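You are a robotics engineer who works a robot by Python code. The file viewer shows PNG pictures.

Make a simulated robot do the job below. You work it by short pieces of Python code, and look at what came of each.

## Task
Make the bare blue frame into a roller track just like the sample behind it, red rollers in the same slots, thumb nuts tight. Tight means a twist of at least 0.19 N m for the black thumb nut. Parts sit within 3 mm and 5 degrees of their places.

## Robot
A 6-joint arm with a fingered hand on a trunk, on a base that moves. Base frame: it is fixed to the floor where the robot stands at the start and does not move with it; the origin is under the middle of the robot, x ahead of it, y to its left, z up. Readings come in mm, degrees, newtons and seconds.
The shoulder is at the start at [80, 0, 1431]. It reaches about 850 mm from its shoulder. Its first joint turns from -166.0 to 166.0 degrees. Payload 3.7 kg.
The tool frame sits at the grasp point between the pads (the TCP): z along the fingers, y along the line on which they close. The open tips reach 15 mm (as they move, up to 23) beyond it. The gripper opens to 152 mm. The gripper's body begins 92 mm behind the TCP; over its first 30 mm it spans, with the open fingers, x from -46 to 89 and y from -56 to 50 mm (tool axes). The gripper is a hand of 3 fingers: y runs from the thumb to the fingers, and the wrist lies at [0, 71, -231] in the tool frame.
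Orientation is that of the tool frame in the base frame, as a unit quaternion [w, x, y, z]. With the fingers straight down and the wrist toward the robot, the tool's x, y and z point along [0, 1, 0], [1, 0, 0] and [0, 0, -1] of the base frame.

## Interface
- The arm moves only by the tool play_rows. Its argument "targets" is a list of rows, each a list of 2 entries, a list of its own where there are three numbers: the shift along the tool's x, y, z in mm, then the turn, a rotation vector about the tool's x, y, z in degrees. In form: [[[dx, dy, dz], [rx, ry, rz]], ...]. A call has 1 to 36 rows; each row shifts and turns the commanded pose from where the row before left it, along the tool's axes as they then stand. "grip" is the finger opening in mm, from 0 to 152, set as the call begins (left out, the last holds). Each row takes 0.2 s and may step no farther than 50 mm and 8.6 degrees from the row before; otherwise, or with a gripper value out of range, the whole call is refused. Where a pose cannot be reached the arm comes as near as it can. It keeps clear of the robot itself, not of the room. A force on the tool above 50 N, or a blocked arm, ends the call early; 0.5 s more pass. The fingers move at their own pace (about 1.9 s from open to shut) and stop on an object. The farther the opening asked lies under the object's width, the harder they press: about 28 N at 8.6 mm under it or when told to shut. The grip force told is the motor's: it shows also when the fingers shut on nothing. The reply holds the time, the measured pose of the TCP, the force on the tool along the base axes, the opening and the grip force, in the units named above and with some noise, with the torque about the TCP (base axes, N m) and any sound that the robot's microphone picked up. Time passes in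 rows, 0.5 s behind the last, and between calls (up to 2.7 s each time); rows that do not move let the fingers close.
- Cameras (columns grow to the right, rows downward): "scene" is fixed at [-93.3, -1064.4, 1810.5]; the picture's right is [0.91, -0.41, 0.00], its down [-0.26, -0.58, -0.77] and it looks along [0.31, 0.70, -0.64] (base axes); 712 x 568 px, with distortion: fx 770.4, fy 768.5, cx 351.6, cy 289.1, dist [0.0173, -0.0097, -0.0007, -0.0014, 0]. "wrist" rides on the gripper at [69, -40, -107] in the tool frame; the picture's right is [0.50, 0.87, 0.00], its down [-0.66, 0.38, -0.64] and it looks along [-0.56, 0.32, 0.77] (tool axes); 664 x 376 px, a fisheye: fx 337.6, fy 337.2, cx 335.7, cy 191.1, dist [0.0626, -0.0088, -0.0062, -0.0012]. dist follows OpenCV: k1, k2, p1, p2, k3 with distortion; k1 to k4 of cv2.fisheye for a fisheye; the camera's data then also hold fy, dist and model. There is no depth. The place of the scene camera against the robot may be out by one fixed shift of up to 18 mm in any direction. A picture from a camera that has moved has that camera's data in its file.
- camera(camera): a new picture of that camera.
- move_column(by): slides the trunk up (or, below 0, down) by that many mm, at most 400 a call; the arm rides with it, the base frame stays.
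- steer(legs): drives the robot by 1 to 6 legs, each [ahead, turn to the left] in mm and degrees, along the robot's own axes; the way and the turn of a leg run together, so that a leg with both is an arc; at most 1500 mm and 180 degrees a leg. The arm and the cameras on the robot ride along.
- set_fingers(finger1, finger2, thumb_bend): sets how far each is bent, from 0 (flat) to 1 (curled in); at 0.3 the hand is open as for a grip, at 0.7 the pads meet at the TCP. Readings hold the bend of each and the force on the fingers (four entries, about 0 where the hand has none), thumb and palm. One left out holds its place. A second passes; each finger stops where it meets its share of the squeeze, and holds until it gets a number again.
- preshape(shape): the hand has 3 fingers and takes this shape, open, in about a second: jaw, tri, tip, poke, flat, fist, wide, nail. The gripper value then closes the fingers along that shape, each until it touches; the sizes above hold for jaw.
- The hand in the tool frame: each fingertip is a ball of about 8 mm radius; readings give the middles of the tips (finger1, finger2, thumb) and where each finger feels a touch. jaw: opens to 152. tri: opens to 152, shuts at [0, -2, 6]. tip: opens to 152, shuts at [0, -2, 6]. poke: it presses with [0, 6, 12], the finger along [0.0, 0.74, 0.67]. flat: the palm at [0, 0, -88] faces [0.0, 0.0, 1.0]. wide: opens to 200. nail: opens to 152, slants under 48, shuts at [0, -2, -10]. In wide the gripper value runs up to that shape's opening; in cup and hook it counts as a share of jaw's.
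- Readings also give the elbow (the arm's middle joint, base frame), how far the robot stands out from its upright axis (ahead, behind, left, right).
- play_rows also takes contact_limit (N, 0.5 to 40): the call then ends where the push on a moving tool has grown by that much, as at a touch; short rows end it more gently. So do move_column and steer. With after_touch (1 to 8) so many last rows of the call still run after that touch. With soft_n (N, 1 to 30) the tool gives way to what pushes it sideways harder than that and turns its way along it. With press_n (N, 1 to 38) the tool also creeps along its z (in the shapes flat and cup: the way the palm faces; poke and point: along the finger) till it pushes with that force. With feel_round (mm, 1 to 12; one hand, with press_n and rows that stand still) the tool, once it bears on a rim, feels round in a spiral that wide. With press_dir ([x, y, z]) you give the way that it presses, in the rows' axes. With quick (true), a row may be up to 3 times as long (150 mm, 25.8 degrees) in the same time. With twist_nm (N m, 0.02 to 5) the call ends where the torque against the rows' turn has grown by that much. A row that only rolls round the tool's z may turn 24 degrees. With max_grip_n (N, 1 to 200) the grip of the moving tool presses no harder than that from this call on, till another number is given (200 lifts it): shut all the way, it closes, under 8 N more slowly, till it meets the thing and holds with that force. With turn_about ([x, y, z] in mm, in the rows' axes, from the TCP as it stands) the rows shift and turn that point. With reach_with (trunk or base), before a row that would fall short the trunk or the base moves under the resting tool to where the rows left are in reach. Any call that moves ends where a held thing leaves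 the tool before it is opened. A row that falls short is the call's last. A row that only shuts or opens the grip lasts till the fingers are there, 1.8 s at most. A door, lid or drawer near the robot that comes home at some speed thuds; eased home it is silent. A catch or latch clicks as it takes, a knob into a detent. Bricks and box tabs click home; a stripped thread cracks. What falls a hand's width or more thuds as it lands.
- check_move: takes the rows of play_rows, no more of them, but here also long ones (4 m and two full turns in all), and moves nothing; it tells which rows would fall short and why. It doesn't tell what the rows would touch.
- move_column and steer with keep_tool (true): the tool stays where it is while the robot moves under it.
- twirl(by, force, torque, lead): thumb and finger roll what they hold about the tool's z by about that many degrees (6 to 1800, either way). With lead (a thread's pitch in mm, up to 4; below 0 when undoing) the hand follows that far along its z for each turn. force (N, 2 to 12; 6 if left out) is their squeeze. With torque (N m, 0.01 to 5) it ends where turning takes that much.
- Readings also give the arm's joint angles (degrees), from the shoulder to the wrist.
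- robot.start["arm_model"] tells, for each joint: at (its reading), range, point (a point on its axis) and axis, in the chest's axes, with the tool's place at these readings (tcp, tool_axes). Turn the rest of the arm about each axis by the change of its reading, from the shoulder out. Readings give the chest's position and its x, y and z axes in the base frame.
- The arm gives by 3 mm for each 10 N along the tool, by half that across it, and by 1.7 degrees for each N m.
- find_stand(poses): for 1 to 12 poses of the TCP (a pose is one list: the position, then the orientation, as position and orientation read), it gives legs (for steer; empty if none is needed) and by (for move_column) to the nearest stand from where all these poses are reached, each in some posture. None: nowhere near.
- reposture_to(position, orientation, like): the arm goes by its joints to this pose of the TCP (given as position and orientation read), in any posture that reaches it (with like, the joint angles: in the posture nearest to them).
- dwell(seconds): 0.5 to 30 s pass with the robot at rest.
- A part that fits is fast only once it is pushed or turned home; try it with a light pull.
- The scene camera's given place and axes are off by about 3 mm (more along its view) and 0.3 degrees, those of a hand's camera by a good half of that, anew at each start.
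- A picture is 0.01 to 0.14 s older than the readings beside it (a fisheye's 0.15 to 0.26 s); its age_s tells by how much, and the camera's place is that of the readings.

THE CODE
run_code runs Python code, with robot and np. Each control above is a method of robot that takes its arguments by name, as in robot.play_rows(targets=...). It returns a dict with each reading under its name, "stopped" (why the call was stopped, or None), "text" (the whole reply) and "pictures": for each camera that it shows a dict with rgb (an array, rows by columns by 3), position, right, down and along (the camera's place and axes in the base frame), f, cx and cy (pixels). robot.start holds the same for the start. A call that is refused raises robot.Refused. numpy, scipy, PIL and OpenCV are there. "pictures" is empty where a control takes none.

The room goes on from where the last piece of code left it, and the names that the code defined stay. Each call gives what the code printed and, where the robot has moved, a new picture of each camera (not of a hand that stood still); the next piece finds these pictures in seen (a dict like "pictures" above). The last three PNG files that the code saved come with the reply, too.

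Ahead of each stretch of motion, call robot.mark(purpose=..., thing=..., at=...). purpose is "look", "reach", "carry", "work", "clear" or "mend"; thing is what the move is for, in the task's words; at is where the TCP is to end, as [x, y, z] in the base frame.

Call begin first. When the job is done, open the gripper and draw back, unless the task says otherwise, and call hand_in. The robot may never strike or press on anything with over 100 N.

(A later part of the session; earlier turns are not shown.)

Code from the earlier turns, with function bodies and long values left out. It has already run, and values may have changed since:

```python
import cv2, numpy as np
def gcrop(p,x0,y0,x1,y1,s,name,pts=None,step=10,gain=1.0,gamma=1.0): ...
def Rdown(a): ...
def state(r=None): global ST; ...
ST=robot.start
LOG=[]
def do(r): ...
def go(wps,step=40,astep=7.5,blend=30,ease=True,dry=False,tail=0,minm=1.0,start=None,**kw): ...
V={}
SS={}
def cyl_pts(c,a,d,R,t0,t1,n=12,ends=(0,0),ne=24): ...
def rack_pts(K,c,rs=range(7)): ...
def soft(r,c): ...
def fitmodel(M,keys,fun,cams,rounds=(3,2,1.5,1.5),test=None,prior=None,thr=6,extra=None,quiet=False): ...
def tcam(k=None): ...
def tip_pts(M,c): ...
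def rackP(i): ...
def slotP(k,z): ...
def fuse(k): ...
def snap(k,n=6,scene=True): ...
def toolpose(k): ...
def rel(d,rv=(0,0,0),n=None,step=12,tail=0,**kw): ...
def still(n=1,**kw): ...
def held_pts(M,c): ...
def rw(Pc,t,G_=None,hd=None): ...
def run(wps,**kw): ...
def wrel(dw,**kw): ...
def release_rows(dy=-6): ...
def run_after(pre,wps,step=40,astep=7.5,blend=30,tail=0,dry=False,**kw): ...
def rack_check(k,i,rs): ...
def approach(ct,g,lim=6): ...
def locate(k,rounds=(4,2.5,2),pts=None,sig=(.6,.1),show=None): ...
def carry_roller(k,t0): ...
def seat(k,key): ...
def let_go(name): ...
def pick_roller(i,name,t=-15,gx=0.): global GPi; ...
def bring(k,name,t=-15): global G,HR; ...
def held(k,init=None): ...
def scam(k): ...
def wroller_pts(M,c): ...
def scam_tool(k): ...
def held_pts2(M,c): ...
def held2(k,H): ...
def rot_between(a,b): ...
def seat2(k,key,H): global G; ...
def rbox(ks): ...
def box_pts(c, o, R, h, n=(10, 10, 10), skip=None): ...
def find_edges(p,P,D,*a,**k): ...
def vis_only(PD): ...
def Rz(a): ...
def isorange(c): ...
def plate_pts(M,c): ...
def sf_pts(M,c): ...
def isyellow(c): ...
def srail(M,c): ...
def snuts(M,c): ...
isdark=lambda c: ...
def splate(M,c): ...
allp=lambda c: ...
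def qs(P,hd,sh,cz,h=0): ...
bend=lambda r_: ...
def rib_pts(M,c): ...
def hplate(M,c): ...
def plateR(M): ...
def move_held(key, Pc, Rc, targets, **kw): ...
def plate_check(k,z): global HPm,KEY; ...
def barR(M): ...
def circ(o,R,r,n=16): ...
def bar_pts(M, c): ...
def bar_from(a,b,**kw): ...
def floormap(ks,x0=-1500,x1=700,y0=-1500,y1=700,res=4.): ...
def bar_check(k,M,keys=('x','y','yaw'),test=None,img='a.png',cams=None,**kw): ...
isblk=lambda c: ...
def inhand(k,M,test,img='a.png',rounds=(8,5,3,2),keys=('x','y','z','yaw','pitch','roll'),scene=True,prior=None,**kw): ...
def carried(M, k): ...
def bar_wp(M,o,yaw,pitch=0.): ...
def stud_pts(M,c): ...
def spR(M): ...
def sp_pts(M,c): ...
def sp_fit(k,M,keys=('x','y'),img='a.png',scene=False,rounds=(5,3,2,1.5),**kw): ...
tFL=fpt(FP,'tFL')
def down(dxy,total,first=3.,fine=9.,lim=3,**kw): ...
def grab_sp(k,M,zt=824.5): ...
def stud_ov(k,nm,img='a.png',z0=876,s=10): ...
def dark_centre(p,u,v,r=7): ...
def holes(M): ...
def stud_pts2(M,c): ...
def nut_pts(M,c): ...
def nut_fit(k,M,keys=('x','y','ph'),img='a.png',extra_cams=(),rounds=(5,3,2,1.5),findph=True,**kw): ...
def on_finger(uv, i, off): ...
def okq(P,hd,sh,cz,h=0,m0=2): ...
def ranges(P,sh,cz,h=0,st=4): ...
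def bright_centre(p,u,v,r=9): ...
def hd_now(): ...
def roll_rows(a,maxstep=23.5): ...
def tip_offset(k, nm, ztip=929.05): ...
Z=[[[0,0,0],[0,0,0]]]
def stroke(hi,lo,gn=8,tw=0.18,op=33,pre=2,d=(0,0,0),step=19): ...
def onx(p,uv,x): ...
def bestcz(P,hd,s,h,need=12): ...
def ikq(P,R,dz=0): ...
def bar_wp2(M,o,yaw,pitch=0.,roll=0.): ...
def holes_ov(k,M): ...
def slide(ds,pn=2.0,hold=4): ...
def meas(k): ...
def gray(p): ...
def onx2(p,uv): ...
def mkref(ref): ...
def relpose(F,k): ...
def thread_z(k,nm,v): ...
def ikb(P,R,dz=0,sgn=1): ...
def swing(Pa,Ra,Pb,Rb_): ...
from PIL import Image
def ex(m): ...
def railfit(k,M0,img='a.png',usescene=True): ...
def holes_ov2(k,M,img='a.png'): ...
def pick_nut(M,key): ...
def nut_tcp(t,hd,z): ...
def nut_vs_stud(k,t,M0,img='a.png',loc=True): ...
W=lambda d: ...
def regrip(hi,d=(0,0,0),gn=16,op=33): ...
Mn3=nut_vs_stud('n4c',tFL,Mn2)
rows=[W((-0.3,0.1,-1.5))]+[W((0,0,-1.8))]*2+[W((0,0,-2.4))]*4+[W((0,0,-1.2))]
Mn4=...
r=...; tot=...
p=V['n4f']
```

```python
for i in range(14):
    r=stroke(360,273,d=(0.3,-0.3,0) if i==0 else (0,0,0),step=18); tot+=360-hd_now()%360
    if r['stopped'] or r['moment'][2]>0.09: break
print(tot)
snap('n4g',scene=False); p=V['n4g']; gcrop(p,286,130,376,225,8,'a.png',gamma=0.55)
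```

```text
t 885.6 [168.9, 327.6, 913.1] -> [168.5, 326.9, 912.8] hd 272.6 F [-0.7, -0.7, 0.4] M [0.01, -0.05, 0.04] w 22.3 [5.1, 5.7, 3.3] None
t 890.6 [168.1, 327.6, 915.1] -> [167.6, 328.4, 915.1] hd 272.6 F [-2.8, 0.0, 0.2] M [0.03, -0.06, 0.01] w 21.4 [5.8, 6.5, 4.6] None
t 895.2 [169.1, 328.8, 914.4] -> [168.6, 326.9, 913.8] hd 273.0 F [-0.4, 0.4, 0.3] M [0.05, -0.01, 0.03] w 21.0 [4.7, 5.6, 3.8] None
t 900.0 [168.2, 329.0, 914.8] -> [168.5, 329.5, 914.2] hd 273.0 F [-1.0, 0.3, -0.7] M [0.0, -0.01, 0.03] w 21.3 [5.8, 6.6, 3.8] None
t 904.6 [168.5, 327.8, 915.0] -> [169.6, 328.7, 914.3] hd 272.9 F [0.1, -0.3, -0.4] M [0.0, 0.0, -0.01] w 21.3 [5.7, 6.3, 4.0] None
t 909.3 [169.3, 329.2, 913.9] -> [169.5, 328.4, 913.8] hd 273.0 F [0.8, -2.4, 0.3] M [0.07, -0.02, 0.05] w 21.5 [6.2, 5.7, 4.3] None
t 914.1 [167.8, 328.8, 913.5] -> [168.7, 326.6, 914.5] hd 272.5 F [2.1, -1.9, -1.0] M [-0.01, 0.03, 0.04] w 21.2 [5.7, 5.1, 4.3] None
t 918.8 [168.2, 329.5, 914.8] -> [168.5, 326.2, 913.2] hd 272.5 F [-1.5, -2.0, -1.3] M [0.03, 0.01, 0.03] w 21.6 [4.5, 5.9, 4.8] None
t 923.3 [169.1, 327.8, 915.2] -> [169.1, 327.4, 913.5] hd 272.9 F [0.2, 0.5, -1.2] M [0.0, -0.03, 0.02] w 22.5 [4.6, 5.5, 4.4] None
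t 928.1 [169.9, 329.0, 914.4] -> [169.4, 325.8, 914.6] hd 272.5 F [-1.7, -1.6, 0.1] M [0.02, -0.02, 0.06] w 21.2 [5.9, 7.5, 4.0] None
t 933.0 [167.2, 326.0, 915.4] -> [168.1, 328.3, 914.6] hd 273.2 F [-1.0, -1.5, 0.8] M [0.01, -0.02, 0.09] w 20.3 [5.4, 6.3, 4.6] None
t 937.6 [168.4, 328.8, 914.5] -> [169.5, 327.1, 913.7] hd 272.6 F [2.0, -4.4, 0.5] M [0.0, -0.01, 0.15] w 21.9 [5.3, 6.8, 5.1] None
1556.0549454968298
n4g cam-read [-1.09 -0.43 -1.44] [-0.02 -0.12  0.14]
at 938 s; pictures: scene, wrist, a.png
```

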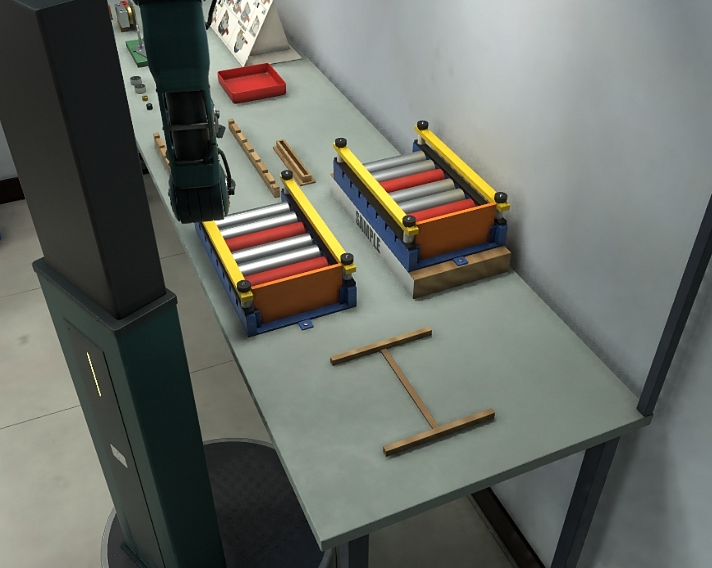

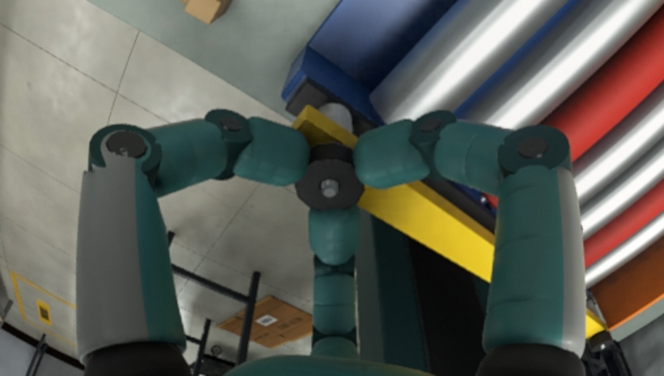

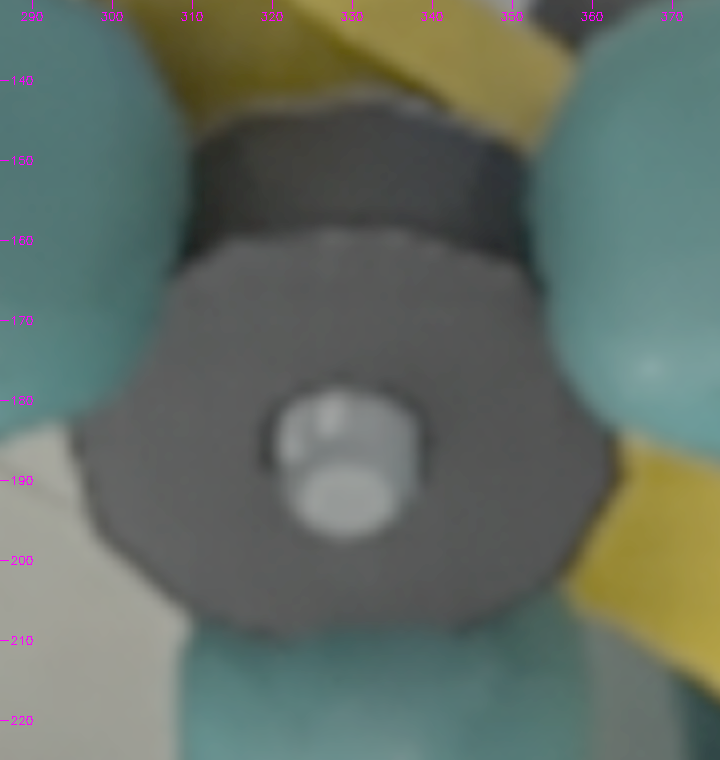

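```python
regrip(352,d=(0,0,-0.4))
r=do(robot.play_rows(targets=Z*3+[[[0,0,0],[0,0,3.0]]]*26,grip=0,max_grip_n=16,twist_nm=0.28))
print(ST['fingertips'],ST['finger forces'])
```

```text
open: p [168.7, 328.0, 913.8] F [0.6, 0.1, -0.2] M [-0.04, -0.03, 0.06]
t 947.8 stop stopped in row 21: the torque grew by the amount asked; the commanded pose is now the measured one | p [170.6, 328.7, 913.7] hd -57.37 z [-0.003, -0.005, -1.0] | F [1.8, 2.1, -0.5] M [0.0, 0.04, 0.26] | w 19.9 gf 15.9 [14.2, 15.3, 0.0, 0.0, 10.2, 0.1] | cz 1475.8
[[15.2, 7.9, -10.8], [-16.4, 9.1, -10.7], [-0.4, -17.1, -10.6]] [14.2, 15.3, 0.0, 0.0, 10.2, 0.1]
at 948 s; pictures: scene, wrist
```

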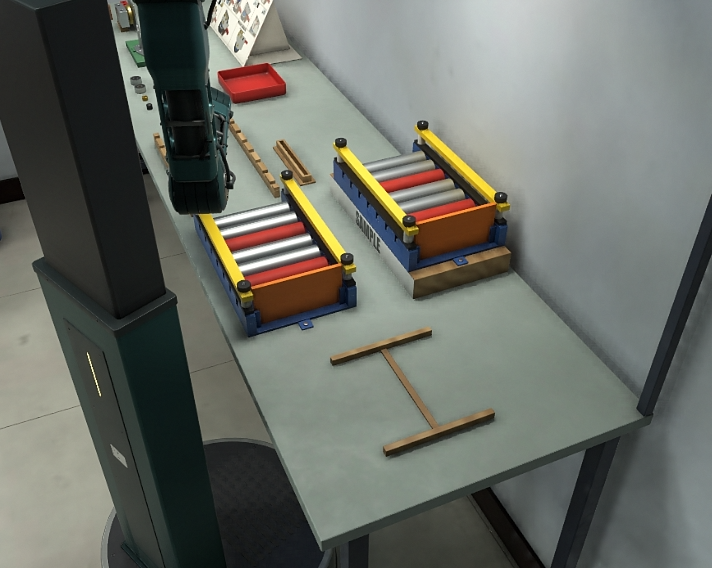

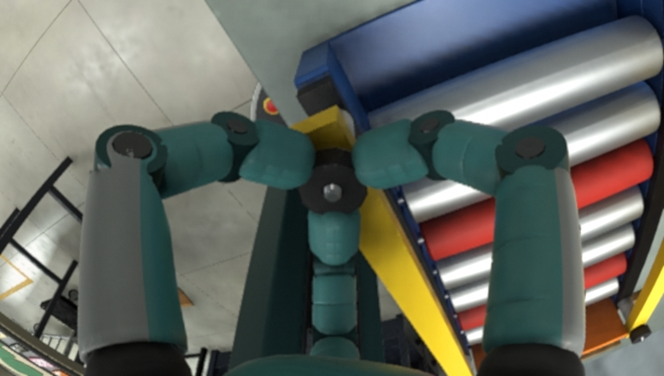

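```python
robot.mark(purpose='clear',thing='roller track',at=[200,385,1090])
r=still(1,grip=48)
p_,R_=state()
wps=[((p_[0],p_[1],965),R_),((200,385,1090),Rdown(310))]
rows=go(wps,dry=2,step=40)
r=run(wps,step=40,tail=2)
snap('end')
s=SS['end']; Image.fromarray(s['rgb'][100:360,170:540].astype(np.uint8)).resize((1480,1040),Image.LANCZOS).save('a.png')
Image.fromarray(V['end']['rgb'].astype(np.uint8)).resize((1328,752),Image.LANCZOS).save('b.png')
```

```text
t 949.0 stop None | p [169.4, 328.5, 914.2] hd -57.59 z [-0.003, -0.003, -1.0] | F [-0.8, 0.5, 0.2] M [-0.01, 0.01, -0.05] | w 48.6 gf 0.1 [0.0, 0.0, 0.1, 0.0, 0.2, 0.0] | cz 1475.0
[169. 328. 927.] tilt 0 [-47.  -6. 109.  32. -78. 128.]
[170. 329. 952.] tilt 0 [-47.  -5. 114.  31. -83. 131.]
[175. 339. 988.] tilt 0 [-47.  -2. 118.  32. -91. 133.]
[ 183.  354. 1022.] tilt 0 [-46.   4. 120.  33. -98. 135.]
[ 192.  370. 1056.] tilt 0 [ -45.    9.  121.   35. -105.  137.]
[ 197.  380. 1079.] tilt 0 [ -45.   14.  121.   37. -109.  138.]
[ 200.  385. 1090.] tilt 0 [ -45.   16.  121.   38. -110.  139.]
rows 7 audit (4.5, 7.6, 1132)
rows 7 audit (4.5, 7.6, 1132)
t 950.9 stop None | p [200.1, 384.8, 1089.8] hd -50.12 z [-0.003, 0.003, -1.0] | F [-0.3, 0.2, 0.4] M [-0.01, 0.02, 0.0] | w 48.3 gf 0.1 [0.0, 0.1, 0.1, 0.1, 0.1, 0.0] | cz 1475.0
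end cam-read [-0.11 -1.21 -0.88] [ 0.1  -0.02 -0.08]
at 951 s; pictures: scene, wrist, a.png, b.png
```

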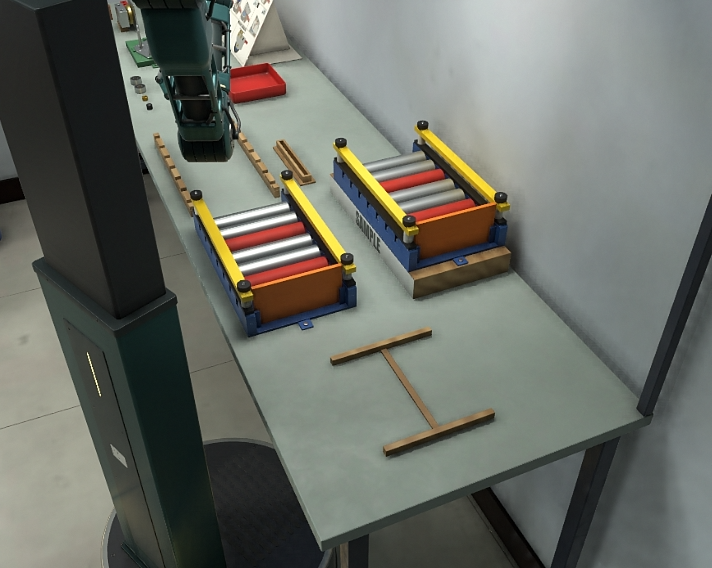

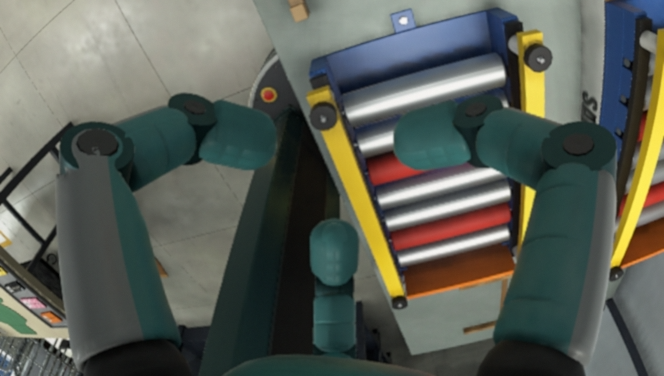

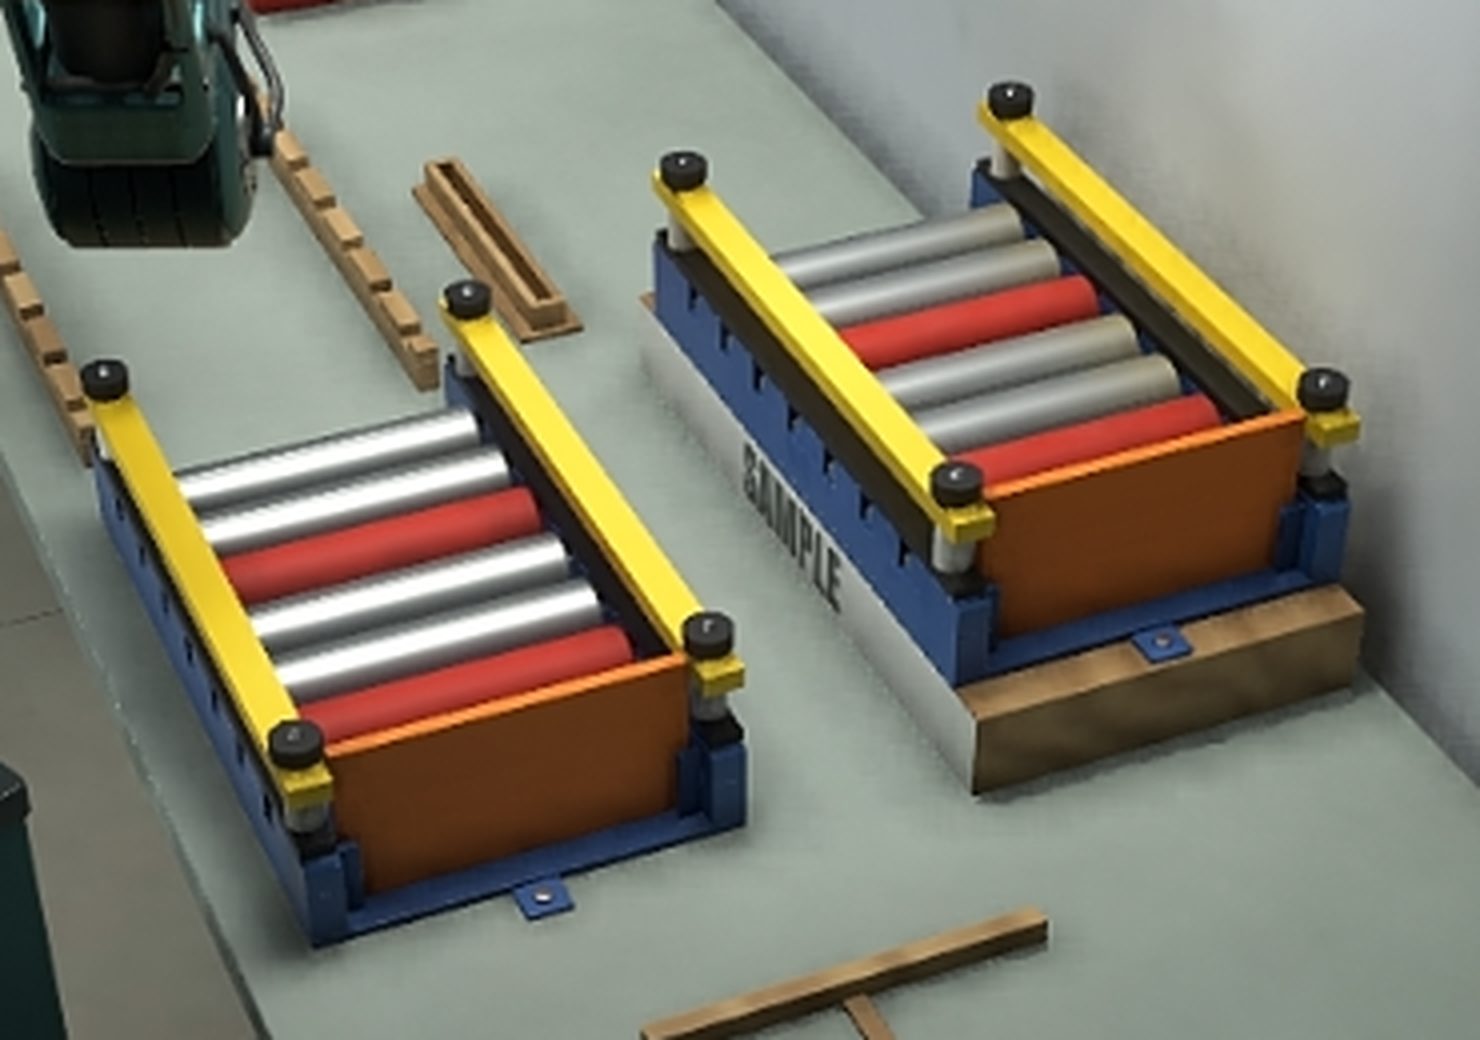

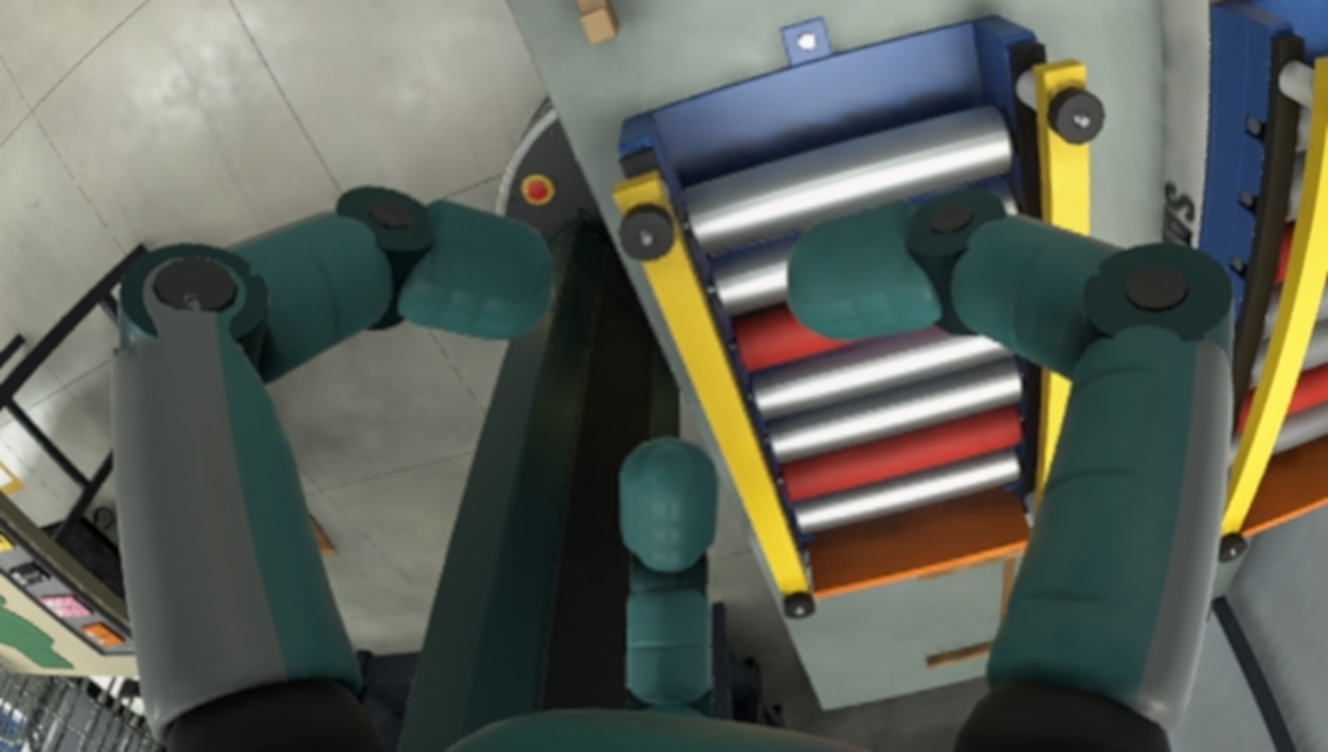

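```python
a=robot.start['pictures']['scene']['rgb'].astype(np.uint8); b=SS['end']['rgb'].astype(np.uint8)
Image.fromarray(np.hstack([a[:,100:680],b[:,100:680]])).resize((1740,852),Image.LANCZOS).save('a.png')
print([l.get('stopped') for l in LOG if l.get('stopped') and 'as much as was asked' not in l['stopped'] and 'torque grew' not in l['stopped']])
print([ln for l in LOG for ln in l['text'].split('\n') if 'sound' in ln.lower() or 'heard' in ln.lower() or 'crack' in ln.lower() or 'thud' in ln.lower()])
```

```text
["stopped in leg 2: the robot was blocked (the scanner: something stands in the base's way); the commanded pose is now the measured one", 'stopped in row 2: the held thing left the tool; the commanded pose is now the measured one', 'the wrist has no room to roll', 'the twist at the wrist rose to the torque asked for']
[]
at 951 s; pictures: a.png
```

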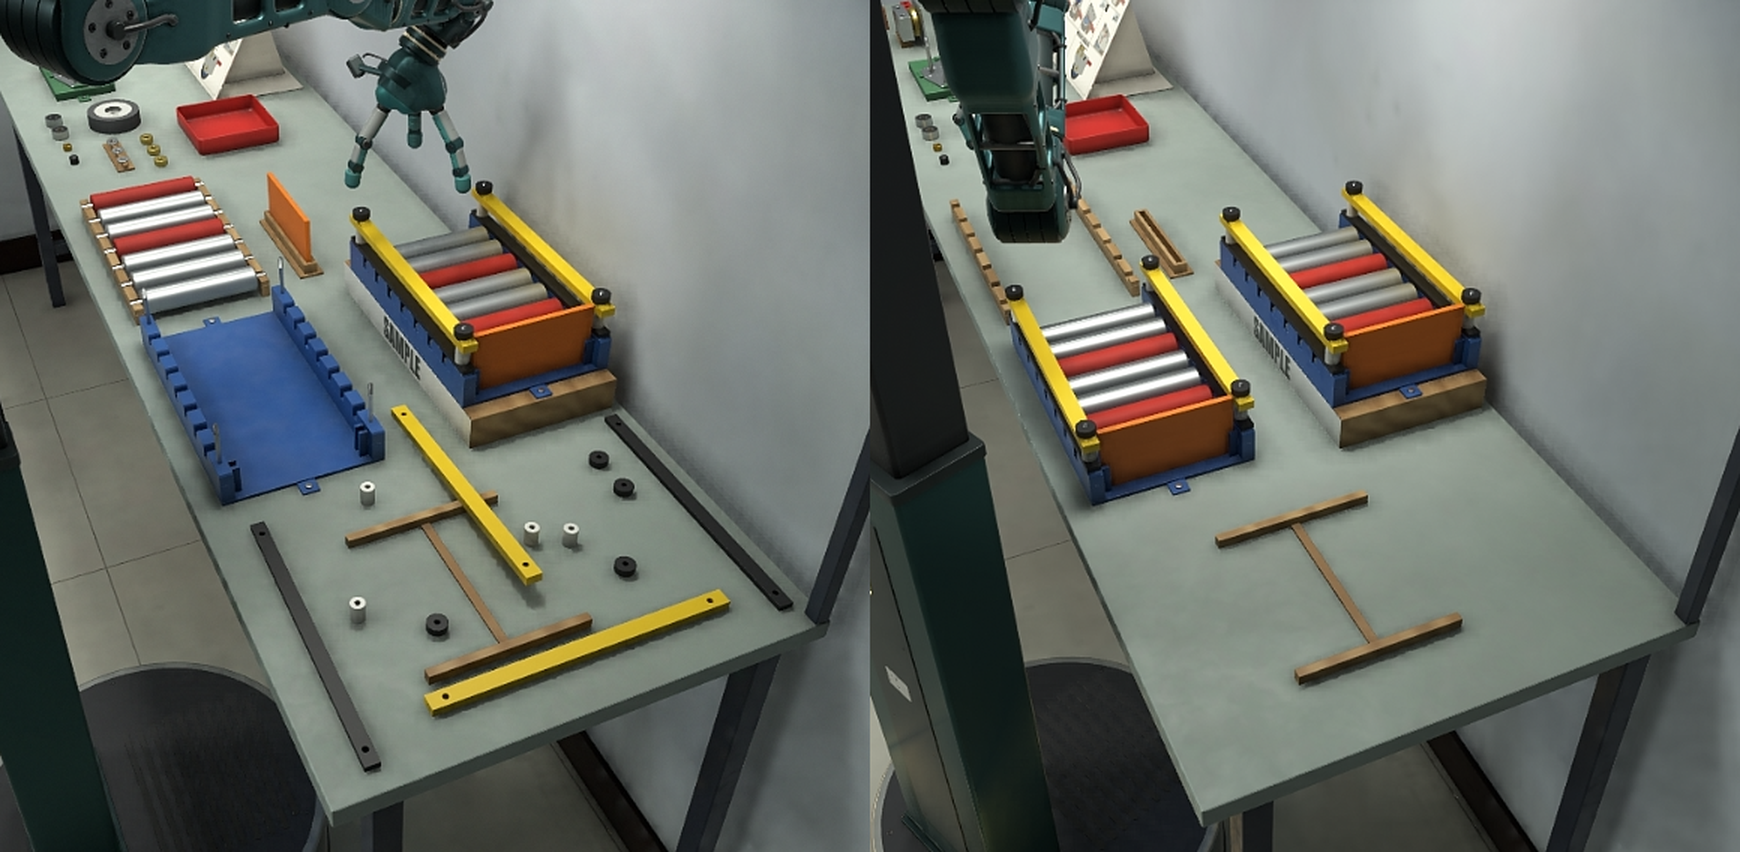

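```python
for i,l in enumerate(LOG):
    if l.get('stopped') and 'left the tool' in l['stopped']:
        for j in (i-1,i,i+1): print(LOG[j]['time_s'],LOG[j]['position'],LOG[j]['gripper_width'],LOG[j]['shape'],LOG[j]['stopped'])
print(max(np.linalg.norm(l['ft_force']) for l in LOG if 'ft_force' in l))
```

```text
174.9 [174.5, -265.7, 835.8] 39.5 fingers None
175.7 [174.7, -265.5, 836.3] 37.1 fingers stopped in row 2: the held thing left the tool; the commanded pose is now the measured one
177.0 [176.4, -263.9, 836.6] 39.1 fingers None
11.01135777277262
at 951 s; pictures: none, as the robot has not moved
```

Request:
hand_in()

```text
Handed in.
```

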